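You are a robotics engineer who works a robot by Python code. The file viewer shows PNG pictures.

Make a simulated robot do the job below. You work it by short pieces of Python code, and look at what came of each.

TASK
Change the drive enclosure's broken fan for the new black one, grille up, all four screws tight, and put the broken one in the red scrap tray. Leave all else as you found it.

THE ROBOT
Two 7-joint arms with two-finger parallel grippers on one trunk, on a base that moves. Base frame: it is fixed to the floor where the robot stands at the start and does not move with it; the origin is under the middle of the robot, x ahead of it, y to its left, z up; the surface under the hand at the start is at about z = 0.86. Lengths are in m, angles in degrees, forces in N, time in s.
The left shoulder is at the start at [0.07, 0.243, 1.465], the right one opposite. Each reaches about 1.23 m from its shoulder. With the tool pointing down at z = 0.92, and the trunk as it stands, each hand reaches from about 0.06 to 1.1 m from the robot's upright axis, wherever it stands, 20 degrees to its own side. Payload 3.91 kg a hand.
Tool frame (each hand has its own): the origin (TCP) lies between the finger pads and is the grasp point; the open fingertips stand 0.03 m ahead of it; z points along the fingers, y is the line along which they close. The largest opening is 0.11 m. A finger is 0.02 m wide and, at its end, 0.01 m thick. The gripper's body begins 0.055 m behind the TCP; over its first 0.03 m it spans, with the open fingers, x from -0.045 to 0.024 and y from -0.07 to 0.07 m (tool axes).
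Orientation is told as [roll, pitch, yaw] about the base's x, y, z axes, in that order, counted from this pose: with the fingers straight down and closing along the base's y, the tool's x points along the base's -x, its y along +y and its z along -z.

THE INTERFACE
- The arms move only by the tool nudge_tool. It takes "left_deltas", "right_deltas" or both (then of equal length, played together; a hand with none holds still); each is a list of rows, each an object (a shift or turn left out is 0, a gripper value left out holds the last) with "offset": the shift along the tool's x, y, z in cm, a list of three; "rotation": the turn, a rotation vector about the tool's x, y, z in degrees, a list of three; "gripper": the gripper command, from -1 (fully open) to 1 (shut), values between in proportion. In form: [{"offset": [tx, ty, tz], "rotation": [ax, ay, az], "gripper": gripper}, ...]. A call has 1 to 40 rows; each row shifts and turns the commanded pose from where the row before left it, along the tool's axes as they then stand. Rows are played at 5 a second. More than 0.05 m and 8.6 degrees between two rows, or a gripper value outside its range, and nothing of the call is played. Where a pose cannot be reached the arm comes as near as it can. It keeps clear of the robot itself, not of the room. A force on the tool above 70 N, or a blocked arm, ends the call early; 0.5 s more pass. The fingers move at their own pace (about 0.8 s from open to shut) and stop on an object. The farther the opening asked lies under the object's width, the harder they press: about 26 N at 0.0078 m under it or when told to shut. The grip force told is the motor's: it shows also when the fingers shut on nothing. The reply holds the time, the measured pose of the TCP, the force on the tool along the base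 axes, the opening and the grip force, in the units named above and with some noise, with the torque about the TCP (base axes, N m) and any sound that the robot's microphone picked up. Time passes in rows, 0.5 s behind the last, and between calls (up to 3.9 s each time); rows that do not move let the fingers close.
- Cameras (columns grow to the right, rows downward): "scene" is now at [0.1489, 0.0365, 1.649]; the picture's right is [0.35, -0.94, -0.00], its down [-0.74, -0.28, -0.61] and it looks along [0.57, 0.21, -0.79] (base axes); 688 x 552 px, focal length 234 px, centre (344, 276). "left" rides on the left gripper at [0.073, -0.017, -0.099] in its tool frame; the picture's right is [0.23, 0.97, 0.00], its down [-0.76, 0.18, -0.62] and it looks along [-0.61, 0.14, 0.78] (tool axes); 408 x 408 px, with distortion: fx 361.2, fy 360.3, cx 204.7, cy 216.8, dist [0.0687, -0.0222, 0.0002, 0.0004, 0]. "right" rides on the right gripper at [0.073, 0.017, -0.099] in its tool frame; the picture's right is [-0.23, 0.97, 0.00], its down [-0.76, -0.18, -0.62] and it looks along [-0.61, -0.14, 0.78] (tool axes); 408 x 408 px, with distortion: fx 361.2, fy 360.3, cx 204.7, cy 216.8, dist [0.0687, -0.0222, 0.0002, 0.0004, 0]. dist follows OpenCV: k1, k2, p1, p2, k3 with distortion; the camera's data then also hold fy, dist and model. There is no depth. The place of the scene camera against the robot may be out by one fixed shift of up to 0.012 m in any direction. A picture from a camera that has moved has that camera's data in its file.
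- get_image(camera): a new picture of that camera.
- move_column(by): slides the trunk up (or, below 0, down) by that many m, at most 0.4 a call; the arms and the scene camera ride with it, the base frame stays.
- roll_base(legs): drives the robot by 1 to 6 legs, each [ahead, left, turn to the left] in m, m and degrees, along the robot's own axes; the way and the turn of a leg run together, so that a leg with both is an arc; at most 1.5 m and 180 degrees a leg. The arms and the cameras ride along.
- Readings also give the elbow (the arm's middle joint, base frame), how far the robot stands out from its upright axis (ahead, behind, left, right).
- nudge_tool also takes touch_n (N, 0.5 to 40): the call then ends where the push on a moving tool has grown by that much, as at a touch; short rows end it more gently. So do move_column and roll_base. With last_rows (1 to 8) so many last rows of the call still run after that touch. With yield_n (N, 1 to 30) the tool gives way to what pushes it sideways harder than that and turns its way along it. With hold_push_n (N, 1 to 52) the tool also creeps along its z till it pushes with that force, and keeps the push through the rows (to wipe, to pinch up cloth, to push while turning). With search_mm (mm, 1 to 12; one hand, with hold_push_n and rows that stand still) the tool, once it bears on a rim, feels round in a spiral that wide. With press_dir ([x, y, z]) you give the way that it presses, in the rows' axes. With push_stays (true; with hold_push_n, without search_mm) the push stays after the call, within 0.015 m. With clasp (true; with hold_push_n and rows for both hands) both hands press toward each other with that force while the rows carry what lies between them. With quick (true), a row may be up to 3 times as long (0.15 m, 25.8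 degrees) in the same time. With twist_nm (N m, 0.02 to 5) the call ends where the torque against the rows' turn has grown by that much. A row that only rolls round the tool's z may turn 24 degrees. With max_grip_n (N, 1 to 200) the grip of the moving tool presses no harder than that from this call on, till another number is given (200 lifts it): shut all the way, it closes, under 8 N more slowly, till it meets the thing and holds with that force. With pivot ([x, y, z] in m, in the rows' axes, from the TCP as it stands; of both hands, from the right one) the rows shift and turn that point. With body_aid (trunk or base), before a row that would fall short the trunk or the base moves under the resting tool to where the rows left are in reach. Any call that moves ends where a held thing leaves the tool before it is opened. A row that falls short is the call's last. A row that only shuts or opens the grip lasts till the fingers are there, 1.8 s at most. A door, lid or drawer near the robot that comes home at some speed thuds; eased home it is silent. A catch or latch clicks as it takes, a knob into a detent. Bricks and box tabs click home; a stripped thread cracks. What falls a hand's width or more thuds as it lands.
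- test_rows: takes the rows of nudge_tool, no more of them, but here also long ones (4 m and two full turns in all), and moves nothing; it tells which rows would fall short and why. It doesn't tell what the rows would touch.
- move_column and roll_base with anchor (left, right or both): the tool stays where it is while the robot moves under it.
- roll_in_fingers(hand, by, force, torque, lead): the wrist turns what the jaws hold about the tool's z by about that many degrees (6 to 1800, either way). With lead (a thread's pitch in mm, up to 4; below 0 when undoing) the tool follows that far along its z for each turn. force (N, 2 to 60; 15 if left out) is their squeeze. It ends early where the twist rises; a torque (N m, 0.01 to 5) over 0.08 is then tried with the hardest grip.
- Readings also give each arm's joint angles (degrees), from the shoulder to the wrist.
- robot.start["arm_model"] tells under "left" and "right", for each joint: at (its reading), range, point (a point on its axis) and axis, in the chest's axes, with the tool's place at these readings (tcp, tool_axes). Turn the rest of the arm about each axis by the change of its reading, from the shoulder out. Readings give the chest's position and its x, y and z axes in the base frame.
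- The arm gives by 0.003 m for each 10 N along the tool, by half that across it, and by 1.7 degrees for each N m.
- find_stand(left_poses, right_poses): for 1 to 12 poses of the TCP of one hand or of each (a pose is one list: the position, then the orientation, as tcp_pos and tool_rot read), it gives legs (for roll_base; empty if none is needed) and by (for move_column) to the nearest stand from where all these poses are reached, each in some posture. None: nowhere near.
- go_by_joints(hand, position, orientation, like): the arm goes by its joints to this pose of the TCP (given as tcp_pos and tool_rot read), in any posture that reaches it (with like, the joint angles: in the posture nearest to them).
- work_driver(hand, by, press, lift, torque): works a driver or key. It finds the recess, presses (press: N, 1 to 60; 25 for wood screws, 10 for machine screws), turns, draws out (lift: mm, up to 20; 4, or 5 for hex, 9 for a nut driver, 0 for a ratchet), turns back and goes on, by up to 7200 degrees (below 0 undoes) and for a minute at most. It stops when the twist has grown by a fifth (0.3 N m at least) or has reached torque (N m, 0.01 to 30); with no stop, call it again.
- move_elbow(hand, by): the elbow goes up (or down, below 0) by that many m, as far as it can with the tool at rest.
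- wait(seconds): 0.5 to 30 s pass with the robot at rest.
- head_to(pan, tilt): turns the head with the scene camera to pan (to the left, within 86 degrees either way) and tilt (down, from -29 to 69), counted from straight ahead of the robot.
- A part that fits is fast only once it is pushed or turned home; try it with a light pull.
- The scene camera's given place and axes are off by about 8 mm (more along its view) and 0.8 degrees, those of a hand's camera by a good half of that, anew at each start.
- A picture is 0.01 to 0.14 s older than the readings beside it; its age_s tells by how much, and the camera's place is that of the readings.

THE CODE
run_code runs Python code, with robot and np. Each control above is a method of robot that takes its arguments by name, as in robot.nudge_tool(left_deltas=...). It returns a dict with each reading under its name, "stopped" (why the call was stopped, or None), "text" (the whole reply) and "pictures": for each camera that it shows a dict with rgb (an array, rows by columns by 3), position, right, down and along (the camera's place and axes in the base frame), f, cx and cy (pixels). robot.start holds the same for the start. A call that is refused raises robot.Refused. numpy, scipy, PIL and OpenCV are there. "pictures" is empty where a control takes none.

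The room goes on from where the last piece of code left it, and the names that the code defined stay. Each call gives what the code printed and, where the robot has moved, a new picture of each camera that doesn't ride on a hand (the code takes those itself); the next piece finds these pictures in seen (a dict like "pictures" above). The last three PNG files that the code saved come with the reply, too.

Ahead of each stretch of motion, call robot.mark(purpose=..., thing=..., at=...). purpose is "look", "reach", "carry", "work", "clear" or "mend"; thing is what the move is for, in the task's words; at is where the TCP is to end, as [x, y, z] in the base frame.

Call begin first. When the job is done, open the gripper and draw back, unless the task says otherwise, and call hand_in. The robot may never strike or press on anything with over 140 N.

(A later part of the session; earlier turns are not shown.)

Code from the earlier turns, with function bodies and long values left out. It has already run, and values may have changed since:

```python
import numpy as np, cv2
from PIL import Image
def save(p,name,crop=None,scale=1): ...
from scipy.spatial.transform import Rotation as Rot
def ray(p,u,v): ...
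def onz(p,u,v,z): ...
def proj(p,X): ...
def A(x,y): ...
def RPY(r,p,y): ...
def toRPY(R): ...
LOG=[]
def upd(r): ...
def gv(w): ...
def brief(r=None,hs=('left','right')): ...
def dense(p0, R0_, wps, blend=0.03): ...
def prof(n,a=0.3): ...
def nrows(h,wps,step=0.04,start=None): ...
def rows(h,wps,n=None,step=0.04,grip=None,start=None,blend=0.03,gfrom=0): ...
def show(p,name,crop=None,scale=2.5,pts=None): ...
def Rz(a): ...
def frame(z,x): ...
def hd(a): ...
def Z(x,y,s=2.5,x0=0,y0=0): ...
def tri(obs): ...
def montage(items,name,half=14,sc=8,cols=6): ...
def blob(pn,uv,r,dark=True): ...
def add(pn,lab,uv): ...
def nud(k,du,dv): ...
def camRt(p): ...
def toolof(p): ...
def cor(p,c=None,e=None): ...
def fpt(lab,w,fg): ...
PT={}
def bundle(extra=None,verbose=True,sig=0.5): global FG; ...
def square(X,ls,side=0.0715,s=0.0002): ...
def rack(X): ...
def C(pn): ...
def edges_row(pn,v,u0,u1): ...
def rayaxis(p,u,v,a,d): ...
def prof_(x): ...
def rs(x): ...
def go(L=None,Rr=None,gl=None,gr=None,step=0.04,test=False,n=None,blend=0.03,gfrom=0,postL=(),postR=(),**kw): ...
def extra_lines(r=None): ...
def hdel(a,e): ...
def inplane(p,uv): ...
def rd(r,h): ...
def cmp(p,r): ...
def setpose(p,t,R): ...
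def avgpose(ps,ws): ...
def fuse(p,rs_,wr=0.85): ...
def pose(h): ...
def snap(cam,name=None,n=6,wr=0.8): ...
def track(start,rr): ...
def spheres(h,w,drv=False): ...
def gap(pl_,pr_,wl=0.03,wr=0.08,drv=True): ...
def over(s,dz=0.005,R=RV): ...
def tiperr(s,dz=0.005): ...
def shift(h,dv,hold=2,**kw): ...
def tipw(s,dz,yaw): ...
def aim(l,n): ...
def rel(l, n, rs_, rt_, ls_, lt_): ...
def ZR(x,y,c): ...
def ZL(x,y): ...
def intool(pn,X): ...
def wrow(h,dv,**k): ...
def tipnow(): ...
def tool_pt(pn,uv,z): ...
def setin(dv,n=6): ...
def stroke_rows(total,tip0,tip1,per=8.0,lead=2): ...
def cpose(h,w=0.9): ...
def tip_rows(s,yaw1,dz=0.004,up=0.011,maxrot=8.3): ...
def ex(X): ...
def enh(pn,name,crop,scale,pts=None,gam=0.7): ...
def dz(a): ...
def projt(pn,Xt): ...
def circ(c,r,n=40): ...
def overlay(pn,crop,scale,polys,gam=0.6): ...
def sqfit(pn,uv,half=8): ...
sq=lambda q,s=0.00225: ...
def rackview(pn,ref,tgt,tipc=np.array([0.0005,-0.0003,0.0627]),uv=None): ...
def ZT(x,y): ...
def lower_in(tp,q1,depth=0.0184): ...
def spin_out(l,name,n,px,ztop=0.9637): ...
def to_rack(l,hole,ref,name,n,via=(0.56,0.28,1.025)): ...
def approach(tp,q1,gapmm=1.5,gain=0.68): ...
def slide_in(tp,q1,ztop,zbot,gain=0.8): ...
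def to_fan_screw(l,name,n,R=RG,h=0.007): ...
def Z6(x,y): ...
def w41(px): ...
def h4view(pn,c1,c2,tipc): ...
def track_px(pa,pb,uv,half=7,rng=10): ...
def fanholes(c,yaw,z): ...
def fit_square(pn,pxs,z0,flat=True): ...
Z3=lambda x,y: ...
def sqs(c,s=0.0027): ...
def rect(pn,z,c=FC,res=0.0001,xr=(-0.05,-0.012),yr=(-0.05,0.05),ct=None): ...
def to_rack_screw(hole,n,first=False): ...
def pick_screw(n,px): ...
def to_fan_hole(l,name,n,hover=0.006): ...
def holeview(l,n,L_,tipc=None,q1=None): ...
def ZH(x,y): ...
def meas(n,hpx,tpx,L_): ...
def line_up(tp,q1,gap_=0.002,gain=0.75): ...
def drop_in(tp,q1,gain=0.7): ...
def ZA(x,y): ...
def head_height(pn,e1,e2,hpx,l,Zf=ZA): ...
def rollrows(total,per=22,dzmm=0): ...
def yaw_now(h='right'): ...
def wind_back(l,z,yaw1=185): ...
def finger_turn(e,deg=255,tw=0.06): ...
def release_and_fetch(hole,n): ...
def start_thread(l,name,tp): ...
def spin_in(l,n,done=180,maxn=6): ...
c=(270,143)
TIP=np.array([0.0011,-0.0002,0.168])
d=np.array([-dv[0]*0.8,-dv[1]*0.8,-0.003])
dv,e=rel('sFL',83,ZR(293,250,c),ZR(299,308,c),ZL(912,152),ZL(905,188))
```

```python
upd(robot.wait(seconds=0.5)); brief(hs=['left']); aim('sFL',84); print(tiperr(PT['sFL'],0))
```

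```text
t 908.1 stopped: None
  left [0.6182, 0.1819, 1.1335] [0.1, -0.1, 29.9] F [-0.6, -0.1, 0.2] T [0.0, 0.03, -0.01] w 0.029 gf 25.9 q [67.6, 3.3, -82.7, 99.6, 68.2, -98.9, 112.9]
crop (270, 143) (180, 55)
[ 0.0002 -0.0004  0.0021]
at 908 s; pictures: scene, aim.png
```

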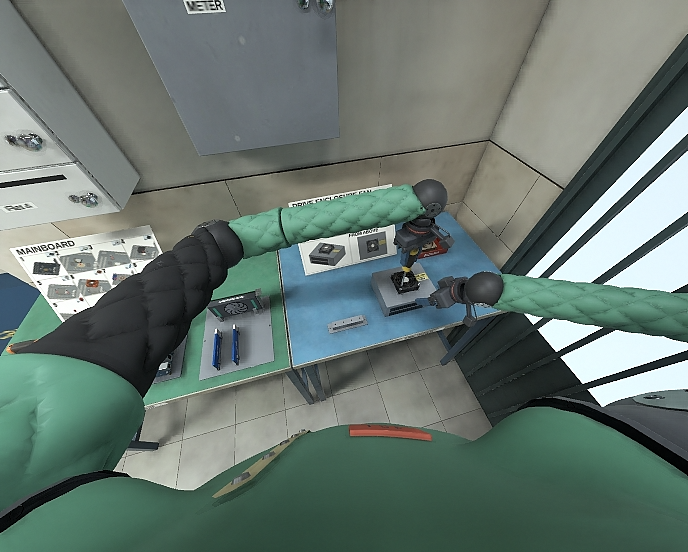

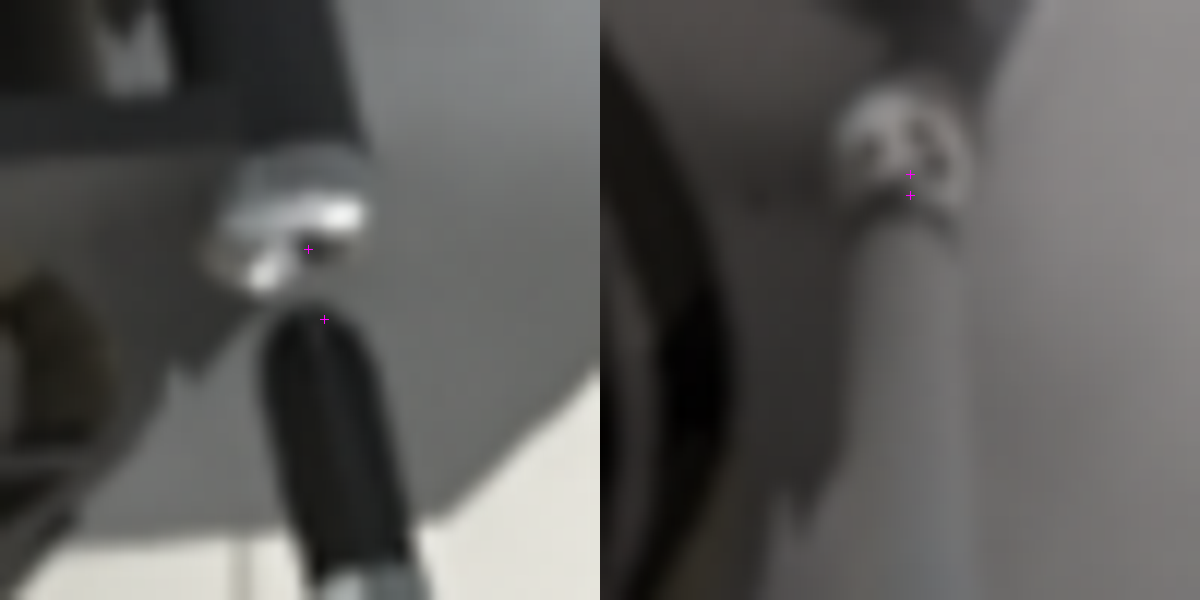

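```python
dv,e=rel('sFL',84,ZR(292,248,c),ZR(305,298,c),ZL(903,158),ZL(905,188)); print(dv,e)
def setin2(dv,g=0.55,n=6):
    rw=[wrow('left',[-dv[0]*g,-dv[1]*g,-0.0005])]+[wrow('left',[0,0,-0.0012])]*n
    r=upd(robot.nudge_tool(left_deltas=rw,touch_n=3)); brief(hs=['left']); extra_lines(); return r
setin2(dv); print(tiperr(PT['sFL'],0)); aim('sFL',85)
```

```text
[0.0007 0.0007 0.0025] [0.0, 0.0]
t 909.9 stopped: stopped in row 6 (left hand): the force on the tool changed by as much as was asked; the commanded pose now lies on the row's line, as far along as the tool got
  left [0.6183, 0.1816, 1.1299] [0.1, 0.0, 29.9] F [-0.1, -0.7, -0.2] T [0.02, 0.04, -0.02] w 0.029 gf 25.3 q [67.3, 3.3, -82.8, 99.5, 68.0, -98.8, 112.8]
   > stops so far: 1
   > stopped in row 6 (left hand): the force on the tool changed by as much as was asked; the commanded pose now lies on the row's line, as far along as the tool got
[ 0.0001 -0.0009 -0.0015]
crop (270, 143) (180, 55)
at 910 s; pictures: scene, aim.png
```

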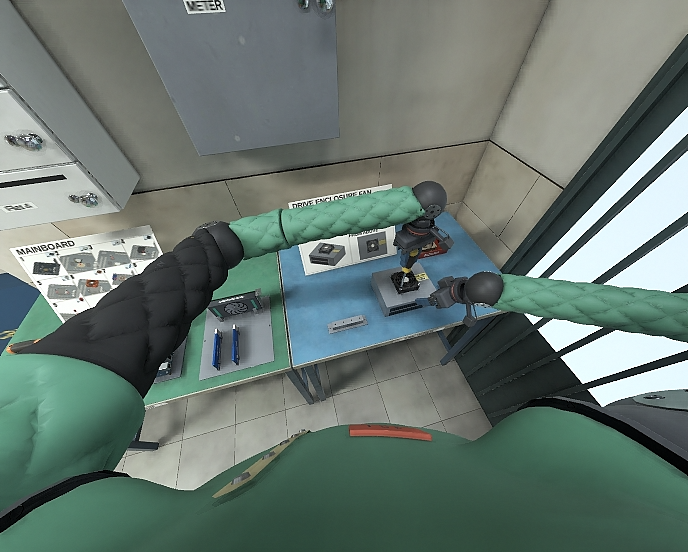

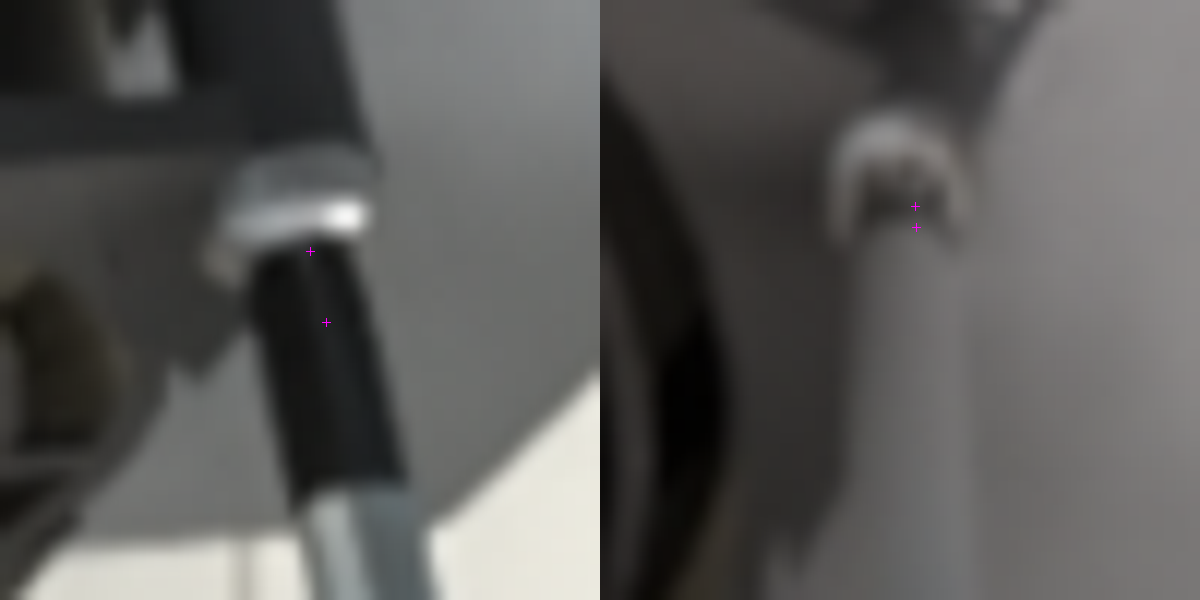

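```python
def yawL():
    y=toRPY(pose('left')[1])[2]; return y-360 if y>100 else y
y0=yawL()
rw=stroke_rows(140,TIP,TIP,per=4.4,lead=3); print(len(rw))
r=upd(robot.nudge_tool(left_deltas=rw,hold_push_n=10,twist_nm=0.15)); brief(hs=['left']); print(r['text']); print('turned',y0-yawL()); print(tiperr(PT['sFL'],0)); aim('sFL',86)
```

```text
40
t 921.8 stopped: stopped in row 39 (left hand): the torque grew by the amount asked; the commanded pose is now the measured one
  left [0.6178, 0.1786, 1.1275] [-0.3, 0.5, -106.3] F [-0.6, -0.1, -0.5] T [-0.01, 0.05, 0.02] w 0.029 gf 24.9 q [77.0, 3.3, -92.5, 99.2, 76.2, -89.3, -20.1]
t: 921.8
left_tcp_pos: [0.6178, 0.1786, 1.1275]
left_tool_rot: [-0.3, 0.5, -106.3]
left_ft_force: [-0.6, -0.1, -0.5]
left_torque: [-0.01, 0.05, 0.02]
left_grip_width: 0.029
left_grip_force: 24.9
left_joint angles: [77.0, 3.3, -92.5, 99.2, 76.2, -89.3, -20.1]
left_elbow: [0.537, 0.6794, 1.3419]
right_tcp_pos: [0.5645, 0.0885, 1.0128]
right_tool_rot: [0.4, -34.9, 35.2]
right_ft_force: [0.2, -0.4, 0.0]
right_torque: [0.02, -0.01, 0.0]
right_grip_width: 0.0892
right_grip_force: 0.1
right_joint angles: [16.8, 78.3, -54.4, 134.1, 29.3, -45.0, 45.0]
right_elbow: [0.2486, -0.3931, 1.3425]
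left joints allow a turn about the tool's z of: [150.0, -200.0]
trunk travel left (down, up): [-0.912, 0.028]
robot x, y, heading: [-0.0098, 0.3403, 10.3]
stands out: [0.692, 0.27, 0.316, 0.862]
chest position: [0.0027, 0.3351, 1.4667]
chest axes: [[0.9848, 0.1732, -0.0079], [-0.1732, 0.9849, 0.0052], [0.0087, -0.0037, 1.0]]
head pan, tilt: [-8.1, 52.0]
stops so far: 1
stopped in row 39 (left hand): the torque grew by the amount asked; the commanded pose is now the measured one
turned 136.2
[ 0.0002 -0.0007 -0.0039]
crop (270, 143) (180, 55)
at 922 s; pictures: scene, aim.png
```

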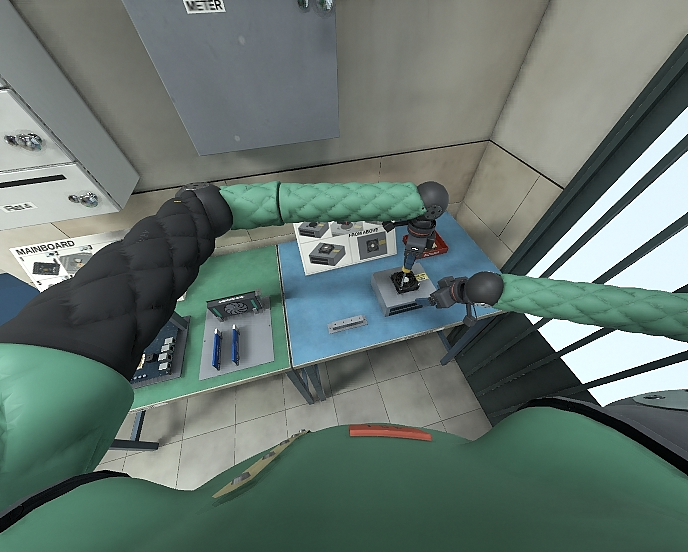

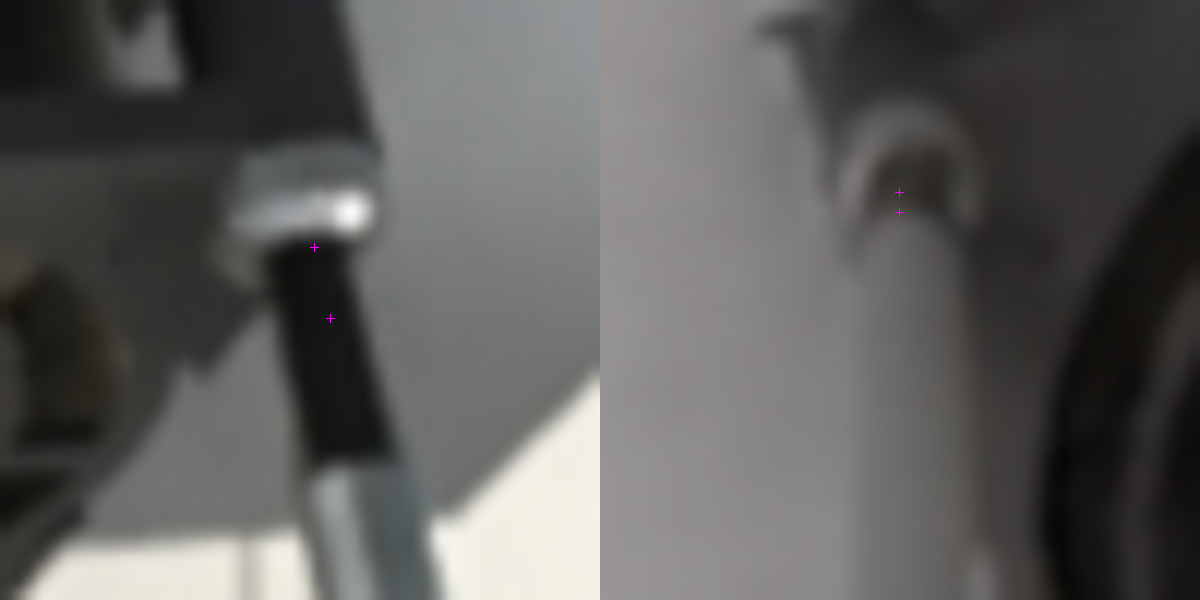

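```python
y0=yawL()
rw=stroke_rows(70,TIP,TIP,per=2.5,lead=4); print(len(rw))
r=upd(robot.nudge_tool(left_deltas=rw,hold_push_n=10,twist_nm=0.28)); brief(hs=['left']); extra_lines(); print('turned',y0-yawL()); print(tiperr(PT['sFL'],0)); aim('sFL',87)
```

```text
36
t 933.1 stopped: None
  left [0.6172, 0.1785, 1.1285] [-0.7, 0.2, -176.2] F [-0.6, 0.6, 4.6] T [0.11, 0.06, 0.04] w 0.029 gf 25.9 q [80.4, 3.0, -95.9, 99.2, 78.9, -85.8, -89.1]
   > stops so far: 1
turned 69.89999999999999
[ 0.0015 -0.0012 -0.0029]
crop (270, 143) (180, 55)
at 933 s; pictures: scene, aim.png
```

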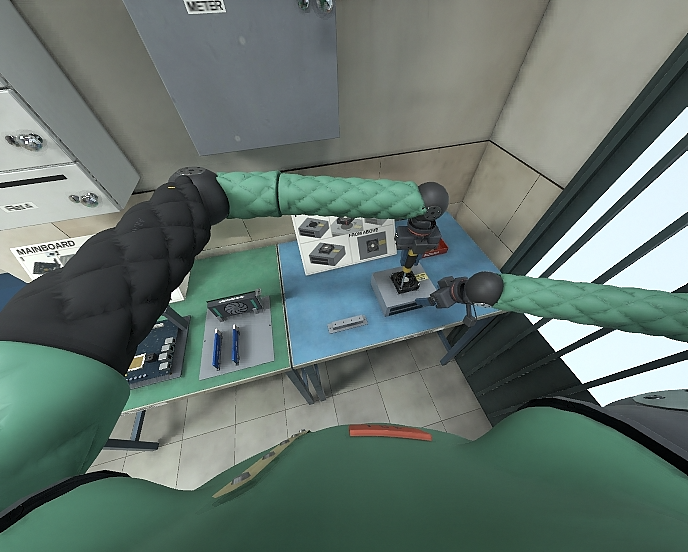

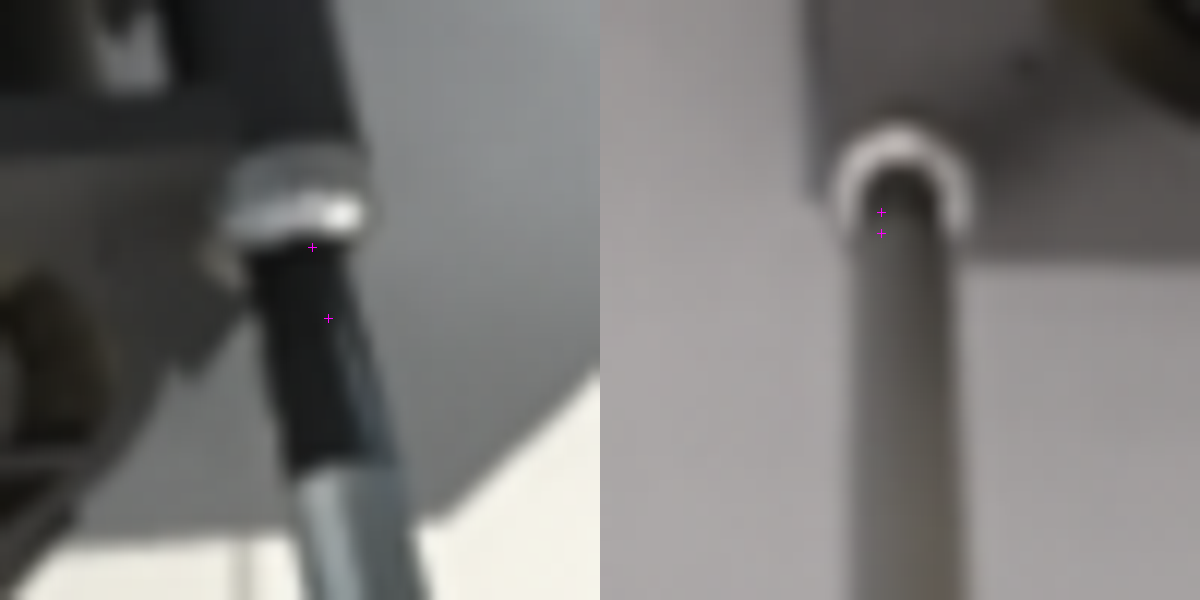

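```python
print(r['text'])
print(LOG[15]['text'])
tiles=[overlay(pn,(278,148,314,200),8,[],gam=0.6) for pn in ['R84','R85','R86','R87']]
Image.fromarray(np.hstack(tiles)).save('a.png')
tiles=[overlay(pn,(170,50,240,200),4,[],gam=0.6) for pn in ['L82','L85','L86','L87']]
Image.fromarray(np.hstack(tiles)).save('b.png')
```

```text
t: 933.1
left_tcp_pos: [0.6172, 0.1785, 1.1285]
left_tool_rot: [-0.7, 0.2, -176.2]
left_ft_force: [-0.6, 0.6, 4.6]
left_torque: [0.11, 0.06, 0.04]
left_grip_width: 0.029
left_grip_force: 25.9
left_joint angles: [80.4, 3.0, -95.9, 99.2, 78.9, -85.8, -89.1]
left_elbow: [0.5448, 0.676, 1.3729]
right_tcp_pos: [0.564, 0.0884, 1.0129]
right_tool_rot: [0.3, -35.0, 35.1]
right_ft_force: [-0.7, -0.5, -0.8]
right_torque: [0.0, 0.0, -0.01]
right_grip_width: 0.0892
right_grip_force: 0.1
right_joint angles: [16.8, 78.3, -54.4, 134.0, 29.4, -44.9, 44.9]
right_elbow: [0.2486, -0.3931, 1.3425]
left joints allow a turn about the tool's z of: [80.0, -270.0]
trunk travel left (down, up): [-0.912, 0.028]
robot x, y, heading: [-0.0098, 0.3403, 10.3]
stands out: [0.692, 0.27, 0.315, 0.862]
chest position: [0.0025, 0.3367, 1.4666]
chest axes: [[0.9848, 0.1733, -0.007], [-0.1733, 0.9849, 0.0049], [0.0078, -0.0036, 1.0]]
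head pan, tilt: [-8.1, 52.0]
stops so far: 1
t: 95.3
left_tcp_pos: [0.6178, 0.1851, 1.1309]
left_tool_rot: [-0.4, 0.8, -100.5]
left_ft_force: [0.1, 0.2, 0.0]
left_torque: [0.01, 0.02, 0.01]
left_grip_width: 0.0289
left_grip_force: 25.5
left_joint angles: [73.4, 3.9, -88.3, 99.6, 73.3, -93.9, -15.5]
left_elbow: [0.5295, 0.6812, 1.3092]
right_tcp_pos: [0.5638, 0.0942, 1.0114]
right_tool_rot: [0.0, -35.1, 34.8]
right_ft_force: [0.6, 0.6, -0.9]
right_torque: [0.02, 0.0, 0.02]
right_grip_width: 0.0903
right_grip_force: 0.0
right_joint angles: [5.5, 75.6, -41.3, 134.7, 30.6, -48.1, 41.3]
right_elbow: [0.234, -0.3879, 1.3061]
trunk travel left (down, up): [-0.908, 0.032]
robot x, y, heading: [-0.0098, 0.3403, 10.3]
stands out: [0.689, 0.27, 0.318, 0.859]
chest position: [0.0036, 0.336, 1.4623]
chest axes: [[0.9848, 0.1733, -0.0075], [-0.1732, 0.9849, 0.0049], [0.0083, -0.0035, 1.0]]
head pan, tilt: [-8.1, 52.0]
stops so far: 1
turned: -401.0
stopped: the bit has slid off the head
at 933 s; pictures: a.png, b.png
```

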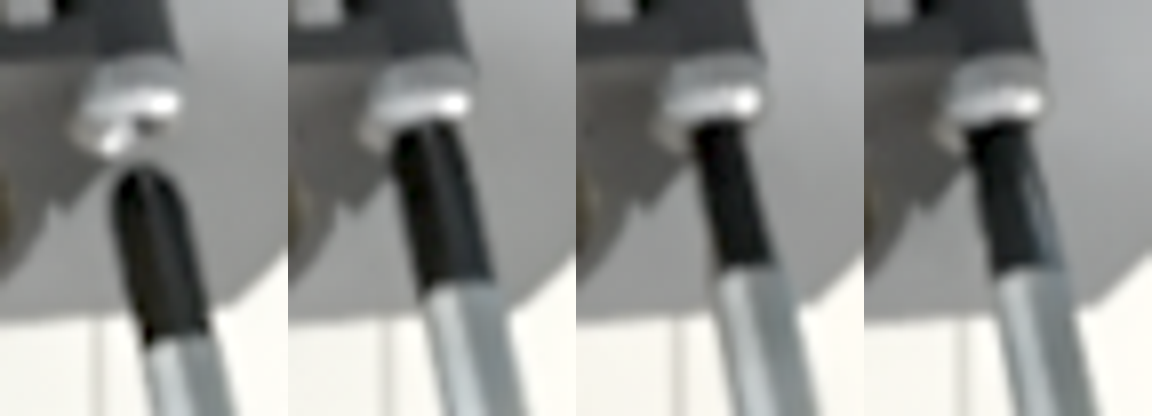

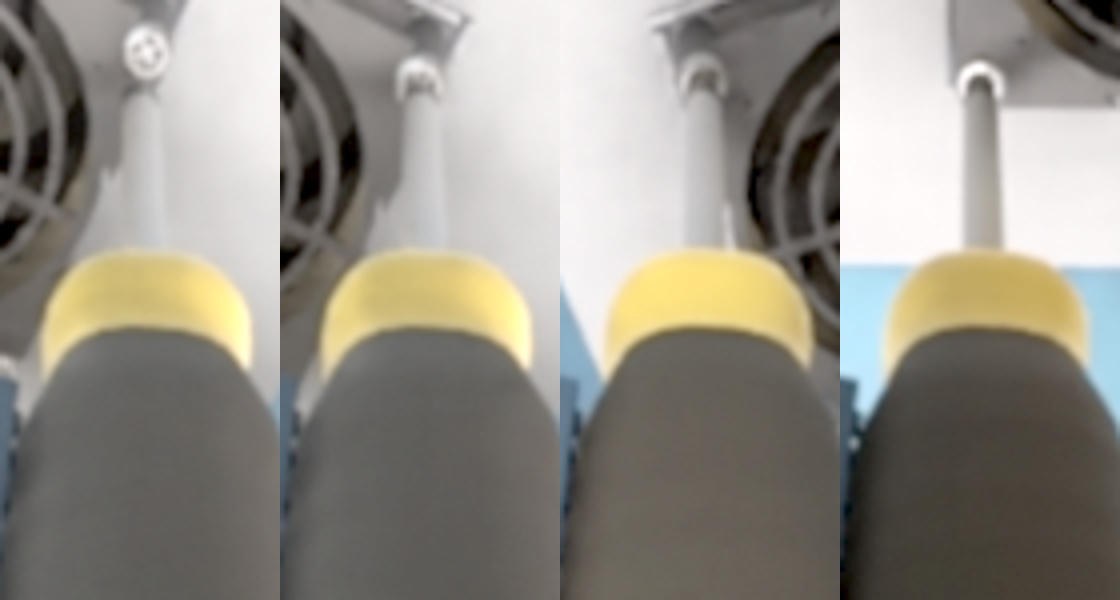

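```python
y0=yawL()
rw=stroke_rows(45,TIP,TIP,per=2.5,lead=4); print(len(rw))
r=upd(robot.nudge_tool(left_deltas=rw,hold_push_n=16,twist_nm=0.13)); brief(hs=['left']); extra_lines(); print('turned',(y0-yawL())%360); print(tiperr(PT['sFL'],0)); aim('sFL',88)
```

```text
25
t 935.0 stopped: stopped in row 7 (left hand): the torque grew by the amount asked; the commanded pose is now the measured one
  left [0.6175, 0.18, 1.1285] [-0.6, -0.1, -177.1] F [-1.5, 0.0, 0.8] T [0.05, 0.17, -0.02] w 0.029 gf 25.7 q [80.3, 3.1, -95.8, 99.2, 79.1, -85.9, -90.0]
   > stops so far: 1
   > stopped in row 7 (left hand): the torque grew by the amount asked; the commanded pose is now the measured one
turned 0.8999999999999773
[ 0.001  -0.     -0.0029]
crop (269, 143) (180, 55)
at 935 s; pictures: scene, aim.png
```

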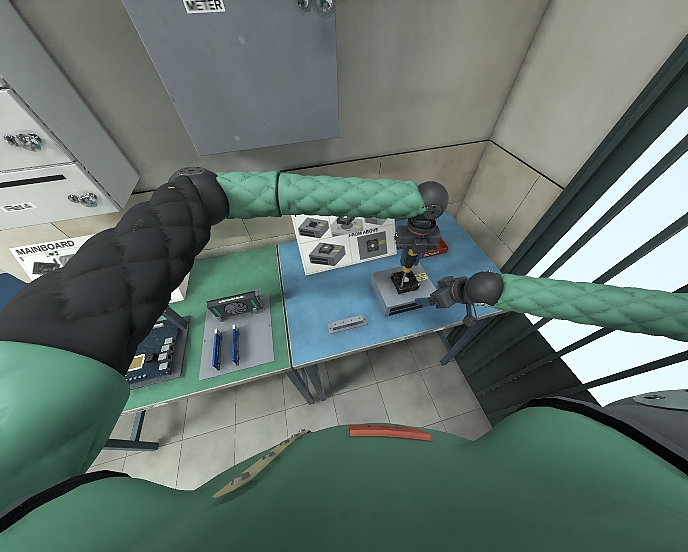

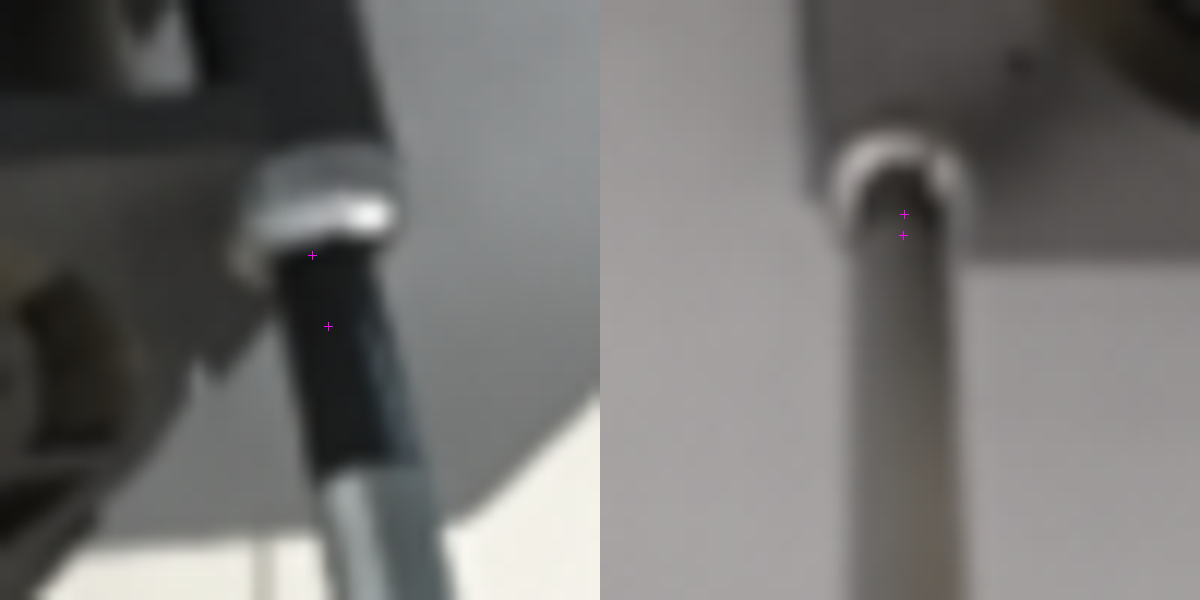

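```python
def probe(tw,deg=1.5,n=4,press=14,lead=3):
    y0=yawL()
    rw=[{} for i in range(lead)]+[{'rotation':[0,0,deg]} for i in range(n)]
    r=upd(robot.nudge_tool(left_deltas=rw,hold_push_n=press,twist_nm=tw,pivot=[float(TIP[0]),float(TIP[1]),0.0]))
    print('tw',tw,'turned',round((y0-yawL()+180)%360-180,1),'yaw',round(yawL(),1),'z',r['left_tcp_pos'][2],'F',r['left_ft_force'],'T',r['left_torque'],'|',(r['stopped'] or '')[:60]); 
    for l in r['text'].split('\n'):
        if 'sound' in l or 'hear' in l or 'crack' in l: print('!!',l)
    return r
for tw in (0.19,0.23,0.27):
    r=probe(tw)
    if not r['stopped']: break
extra_lines()
```

```text
tw 0.19 turned 1.0 yaw -178.1 z 1.1285 F [-0.4, -0.9, -0.1] T [0.01, -0.1, 0.03] | stopped in row 6 (left hand): the torque grew by the amount 
tw 0.23 turned 2.1 yaw -180.2 z 1.1285 F [-1.5, -0.2, 0.4] T [-0.07, 0.13, 0.03] | stopped in row 7 (left hand): the torque grew by the amount 
tw 0.27 turned 4.5 yaw -184.7 z 1.1285 F [-0.8, 0.7, 1.9] T [0.05, 0.07, 0.03] | stopped in row 7 (left hand): the torque grew by the amount 
   > stops so far: 1
   > stopped in row 7 (left hand): the torque grew by the amount asked; the commanded pose is now the measured one
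at 940 s; pictures: scene
```

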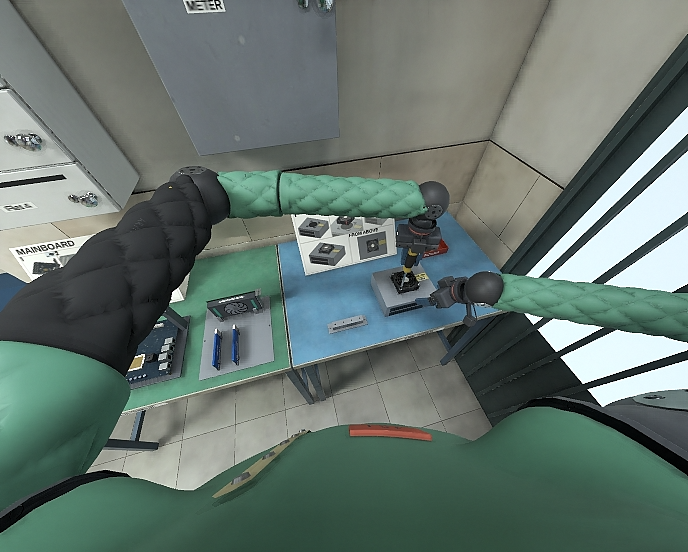

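```python
r=probe(0.31,deg=2.2,n=20,press=14); extra_lines(); brief(hs=['left'])
```

```text
tw 0.31 turned 26.8 yaw -211.5 z 1.128 F [0.1, 0.0, -0.3] T [-0.02, 0.1, -0.01] | stopped in row 17 (left hand): the torque grew by the amount
   > stops so far: 1
   > stopped in row 17 (left hand): the torque grew by the amount asked; the commanded pose is now the measured one
t 945.9 stopped: stopped in row 17 (left hand): the torque grew by the amount asked; the commanded pose is now the measured one
  left [0.6186, 0.1797, 1.128] [-0.7, -1.0, 148.5] F [0.1, 0.0, -0.3] T [-0.02, 0.1, -0.01] w 0.029 gf 25.4 q [81.4, 2.7, -96.8, 98.7, 80.4, -85.0, -124.5]
at 946 s; pictures: scene
```

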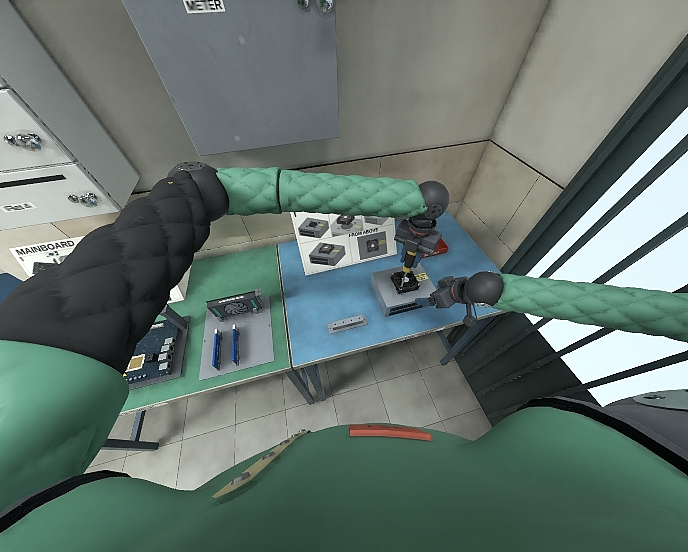

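```python
def tip_rows2(s,yaw1,dz=0.005,up=0.012,maxrot=8.45,a=0.1):
    tl,Rl=cpose('left'); tp=tl+Rl@TIP; y0=toRPY(Rl)[2]; E0=Rot.from_matrix(Rl@RPY(0,0,y0).T).as_rotvec()
    if y0>100: y0-=360
    n=max(10,int(np.ceil(abs(yaw1-y0)/maxrot/(1-a))))
    top=s[2]+up
    poses=[(np.r_[tp[:2],(tp[2]+top)/2],Rl),(np.r_[tp[:2],top],Rl)]
    for k,(u,w) in enumerate(zip(prof(n,a),prof(n,0.35))):
        R=Rot.from_rotvec(E0*(1-u)).as_matrix()@RPY(0,0,y0+(yaw1-y0)*u)
        z=top+(s[2]+dz-top)*np.clip((k+1-(n-4))/4,0,1)
        poses.append((np.r_[tp[:2]+(s[:2]-tp[:2])*w,z],R))
    out=[]; p,R=tl,Rl
    for q,Q in poses:
        q=q-Q@TIP; out.append({'offset':list(map(float,R.T@(q-p)*100)),'rotation':list(map(float,Rot.from_matrix(R.T@Q).as_rotvec(degrees=True)))}); p,R=q,Q
    return out+[{},{}],p
rw,pe=tip_rows2(PT['sBR'],30); print(len(rw),max(np.linalg.norm(x.get('rotation',[0,0,0])) for x in rw))
print(min(gap(a,pose('right'),wr=0.09) for a in track(pose('left'),rw)))
robot.mark(purpose='carry',thing='screwdriver to the back-right screw',at=list(pe))
r=upd(robot.nudge_tool(left_deltas=rw)); brief(hs=['left']); extra_lines(); print(tiperr(PT['sBR'],0)); aim('sBR',89)
```

```text
36 8.385735688537286
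0.06582916735167565
t 953.2 stopped: None
  left [0.7071, 0.1335, 1.1359] [-0.1, -0.5, 29.8] F [-0.1, 0.0, -0.5] T [-0.02, -0.02, 0.02] w 0.029 gf 25.7 q [67.7, -4.0, -79.1, 83.8, 65.4, -98.7, 103.3]
   > stops so far: 1
[ 0.0014 -0.0012  0.0047]
crop (147, 190) (180, 55)
at 953 s; pictures: scene, aim.png
```

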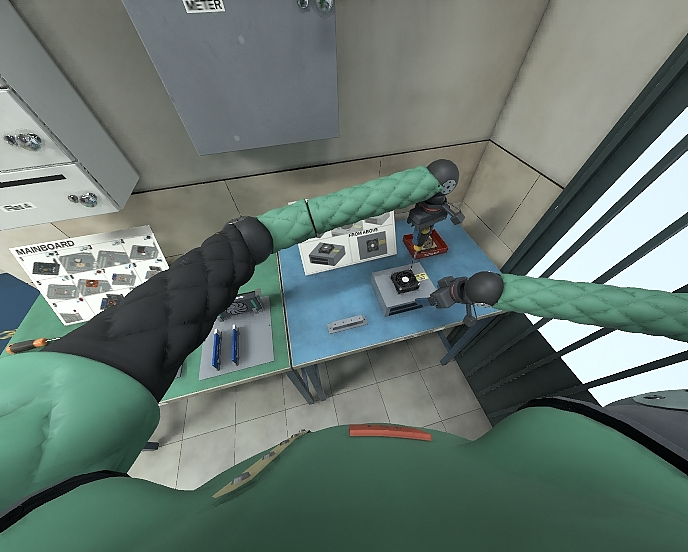

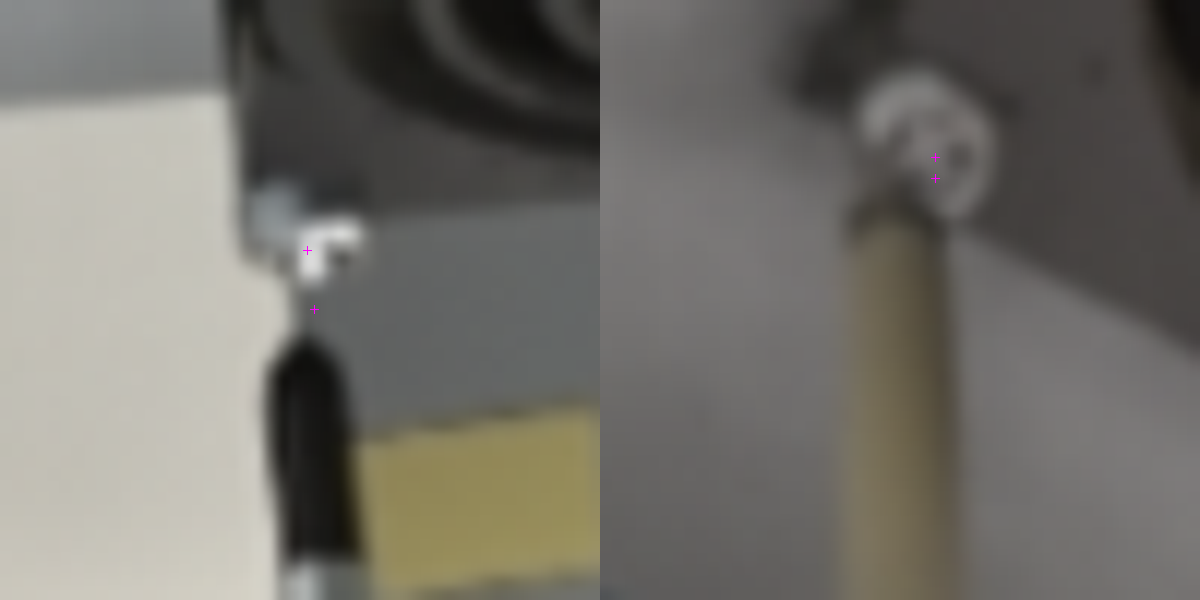

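```python
c=(147,190)
dv,e=rel('sBR',89,ZR(310,250,c),ZR(304,330,c),ZL(926,150),ZL(897,182)); print(dv,e)
print(tool_pt('L89',ZL(897,182),0.168), TIP)
```

```text
[ 0.0014 -0.0008  0.005 ] [0.3, 0.3]
[ 0.0011 -0.0007  0.168 ] [ 0.0011 -0.0002  0.168 ]
at 953 s; pictures: none, as the robot has not moved
```

```python
TIP=np.array([0.0011,-0.0005,0.168])
def setin2(dv,g=0.75):
    n=int(np.ceil((dv[2]+0.0045-0.0015)/0.0012))
    rw=[wrow('left',[-dv[0]*g,-dv[1]*g,-0.0015 if dv[2]>0.003 else -0.0003])]+[wrow('left',[0,0,-0.0012])]*n
    r=upd(robot.nudge_tool(left_deltas=rw,touch_n=3)); brief(hs=['left']); extra_lines(); return r
robot.mark(purpose='work',thing='back-right screw, tighten',at=list(tipw(PT['sBR'],-0.003,30)[0]))
setin2(dv); print(tiperr(PT['sBR'],0)); aim('sBR',90)
```

```text
t 955.4 stopped: stopped in row 8 (left hand): the force on the tool changed by as much as was asked; the commanded pose now lies on the row's line, as far along as the tool got
  left [0.7055, 0.1353, 1.1305] [-0.2, -0.2, 29.7] F [-0.5, -0.3, -0.6] T [-0.04, 0.14, 0.02] w 0.029 gf 25.9 q [67.3, -3.9, -79.2, 83.7, 65.2, -98.5, 103.1]
   > stops so far: 1
   > stopped in row 8 (left hand): the force on the tool changed by as much as was asked; the commanded pose now lies on the row's line, as far along as the tool got
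[-0.0007 -0.0003 -0.0007]
crop (147, 190) (180, 55)
at 955 s; pictures: scene, aim.png
```

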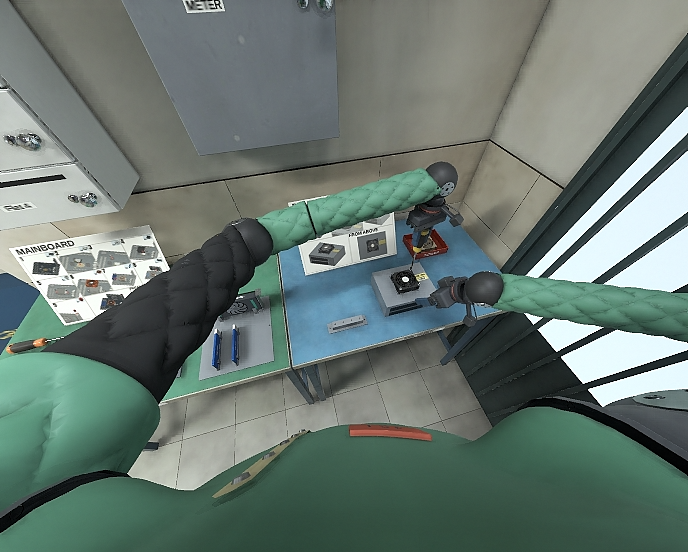

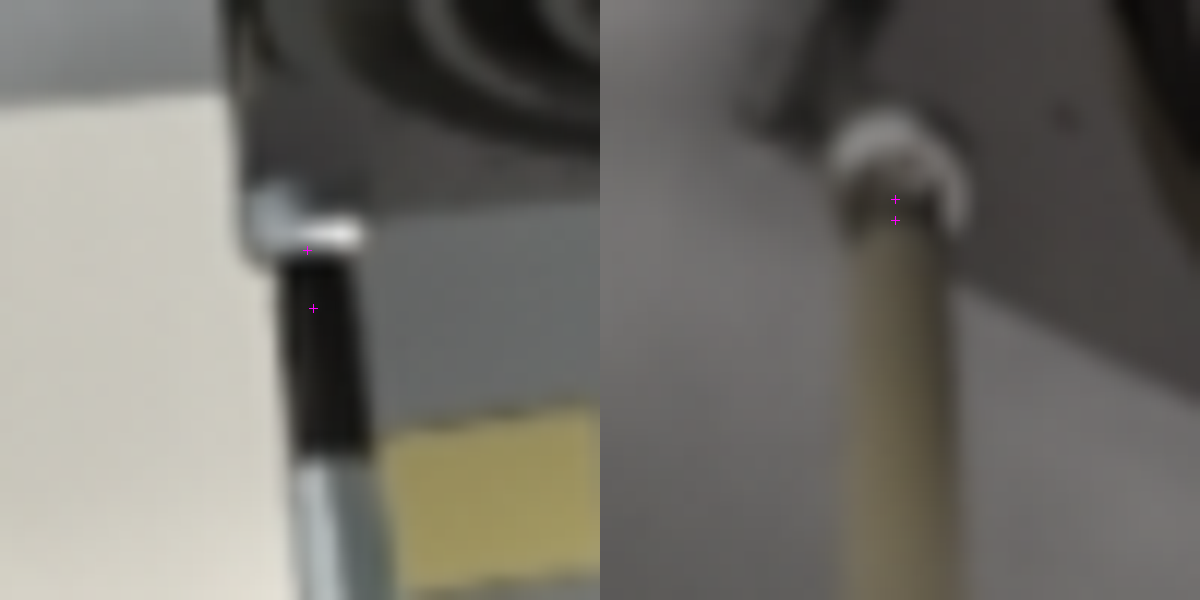

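```python
def tighten(l,n,tw=0.30,press=14):
    y0=yawL()
    rw=[{},{},{}]+[{'rotation':[0,0,a]} for a in [3,6]+[8]*17+[6]*18]
    r=upd(robot.nudge_tool(left_deltas=rw,hold_push_n=press,twist_nm=tw,pivot=[float(TIP[0]),float(TIP[1]),0.0]))
    brief(hs=['left']); extra_lines(); print('turned',(y0-yawL())%360,'tip',tiperr(PT[l],0)); aim(l,n); return r
r=tighten('sBR',91)
```

```text
t 964.3 stopped: stopped in row 34 (left hand): the torque grew by the amount asked; the commanded pose is now the measured one
  left [0.706, 0.1339, 1.1287] [-0.4, -0.2, -176.3] F [-0.5, -0.1, 0.9] T [0.03, 0.11, 0.03] w 0.029 gf 25.9 q [78.0, -3.3, -91.6, 83.3, 77.9, -87.7, -99.4]
   > stops so far: 1
   > stopped in row 34 (left hand): the torque grew by the amount asked; the commanded pose is now the measured one
turned 206.0 tip [ 0.0001  0.0012 -0.0025]
crop (147, 192) (180, 55)
at 964 s; pictures: scene, aim.png
```

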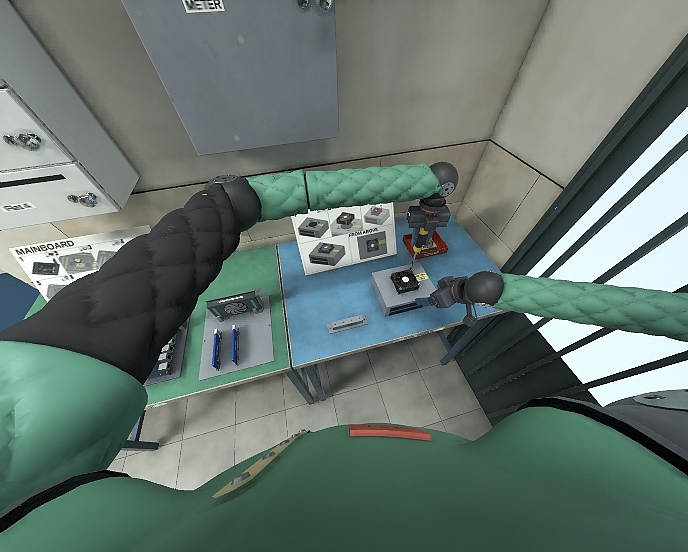

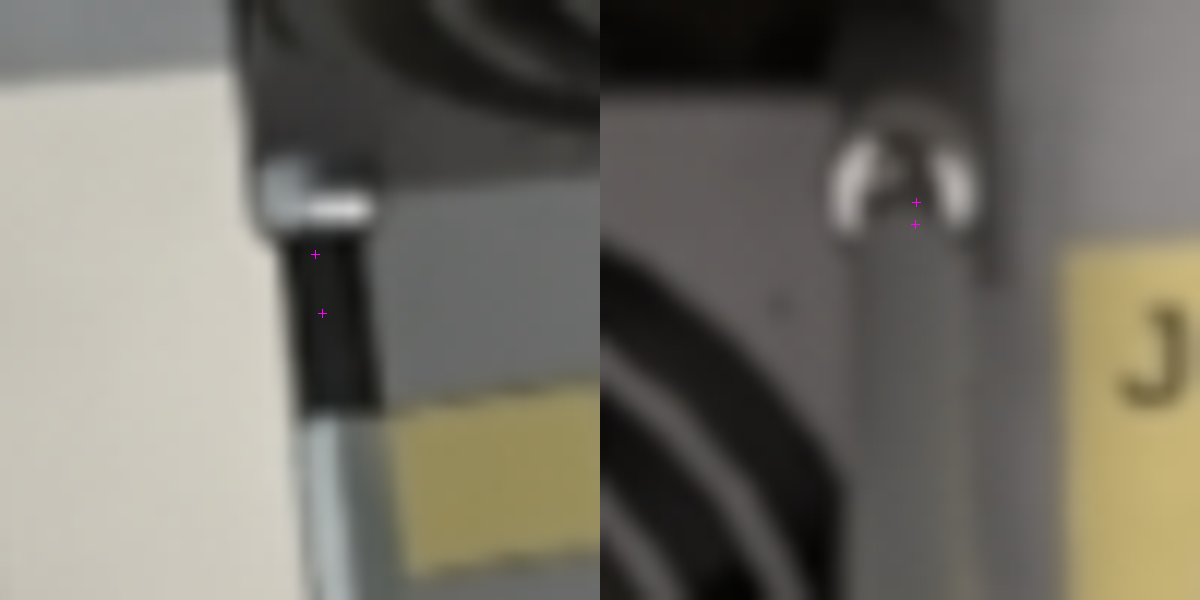

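```python
def next_screw(l,name,n):
    rw,pe=tip_rows2(PT[l],30); print(len(rw),max(np.linalg.norm(x.get('rotation',[0,0,0])) for x in rw))
    g=min(gap(a,pose('right'),wr=0.09) for a in track(pose('left'),rw)); print('gap',g); assert g>0.025
    robot.mark(purpose='carry',thing='screwdriver to the '+name,at=list(pe))
    r=upd(robot.nudge_tool(left_deltas=rw)); brief(hs=['left']); extra_lines(); print(tiperr(PT[l],0)); aim(l,n)
next_screw('sFR','front-right screw',92)
```

```text
32 8.18655484261762
gap 0.050180021336073376
t 970.8 stopped: None
  left [0.6379, 0.116, 1.1348] [-0.2, -0.1, 29.7] F [0.3, -0.5, -1.2] T [-0.05, 0.02, 0.0] w 0.029 gf 25.4 q [63.7, -4.6, -78.3, 91.1, 62.7, -102.5, 109.5]
   > stops so far: 1
[-0.0003  0.001   0.0035]
crop (155, 151) (180, 55)
at 971 s; pictures: scene, aim.png
```

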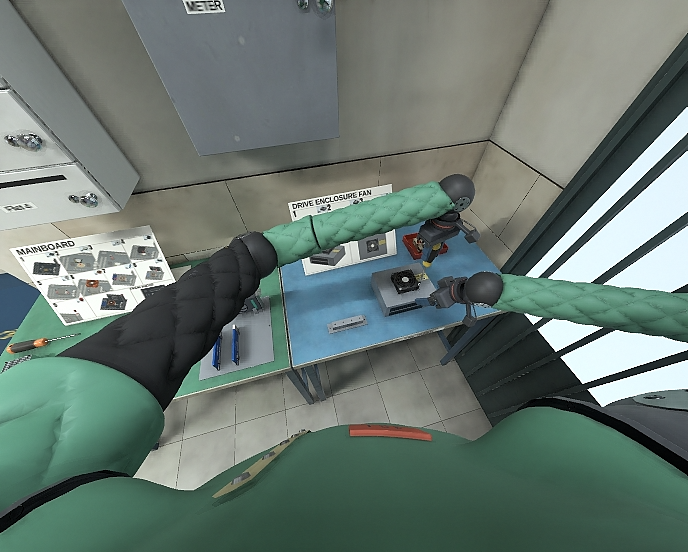

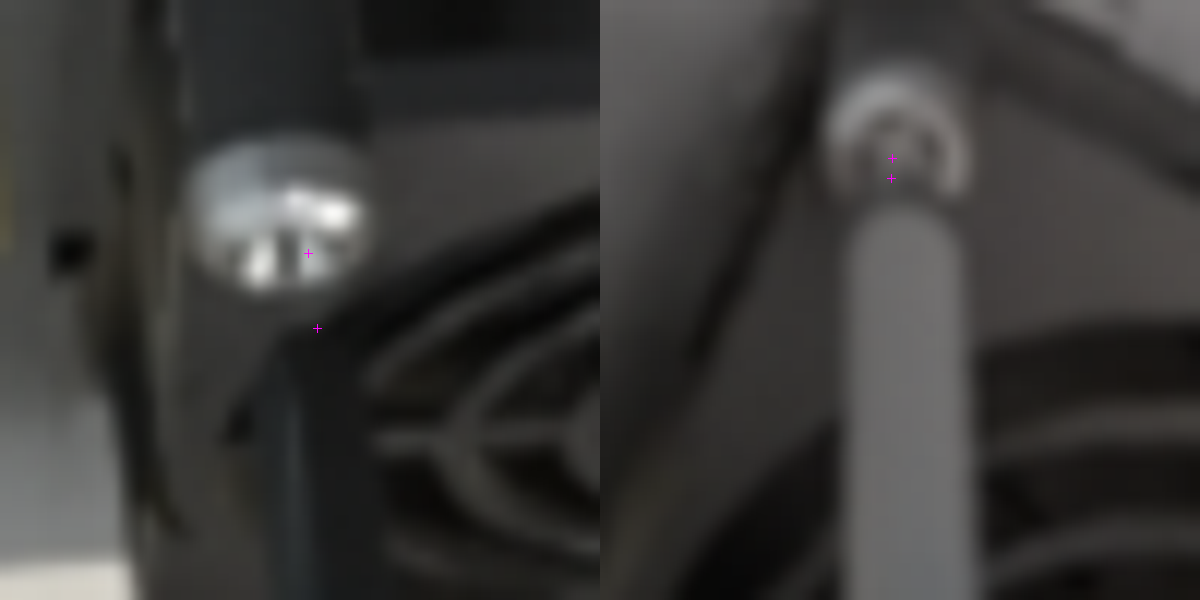

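```python
c=(155,151)
dv,e=rel('sFR',92,ZR(288,248,c),ZR(304,328,c),ZL(898,148),ZL(903,177)); print(dv,e)
print(tool_pt('L92',ZL(903,177),0.168), TIP)
if np.linalg.norm(dv[:2]-tiperr(PT['sFR'],0)[:2])<0.0013:
    robot.mark(purpose='work',thing='front-right screw, tighten',at=list(tipw(PT['sFR'],-0.003,30)[0]))
    setin2(dv,0.6); print(tiperr(PT['sFR'],0)); aim('sFR',93)
```

```text
[0.0001 0.0005 0.0042] [0.1, 0.1]
[ 0.0015 -0.0004  0.168 ] [ 0.0011 -0.0005  0.168 ]
t 972.9 stopped: stopped in row 7 (left hand): the force on the tool changed by as much as was asked; the commanded pose now lies on the row's line, as far along as the tool got
  left [0.6384, 0.116, 1.129] [-0.2, -0.2, 29.7] F [-0.3, 0.1, 0.2] T [-0.02, -0.04, -0.01] w 0.029 gf 25.5 q [63.4, -4.5, -78.6, 91.0, 62.3, -102.2, 109.3]
   > stops so far: 1
   > stopped in row 7 (left hand): the force on the tool changed by as much as was asked; the commanded pose now lies on the row's line, as far along as the tool got
[ 0.0004  0.0011 -0.0023]
crop (155, 151) (180, 55)
at 973 s; pictures: scene, aim.png
```

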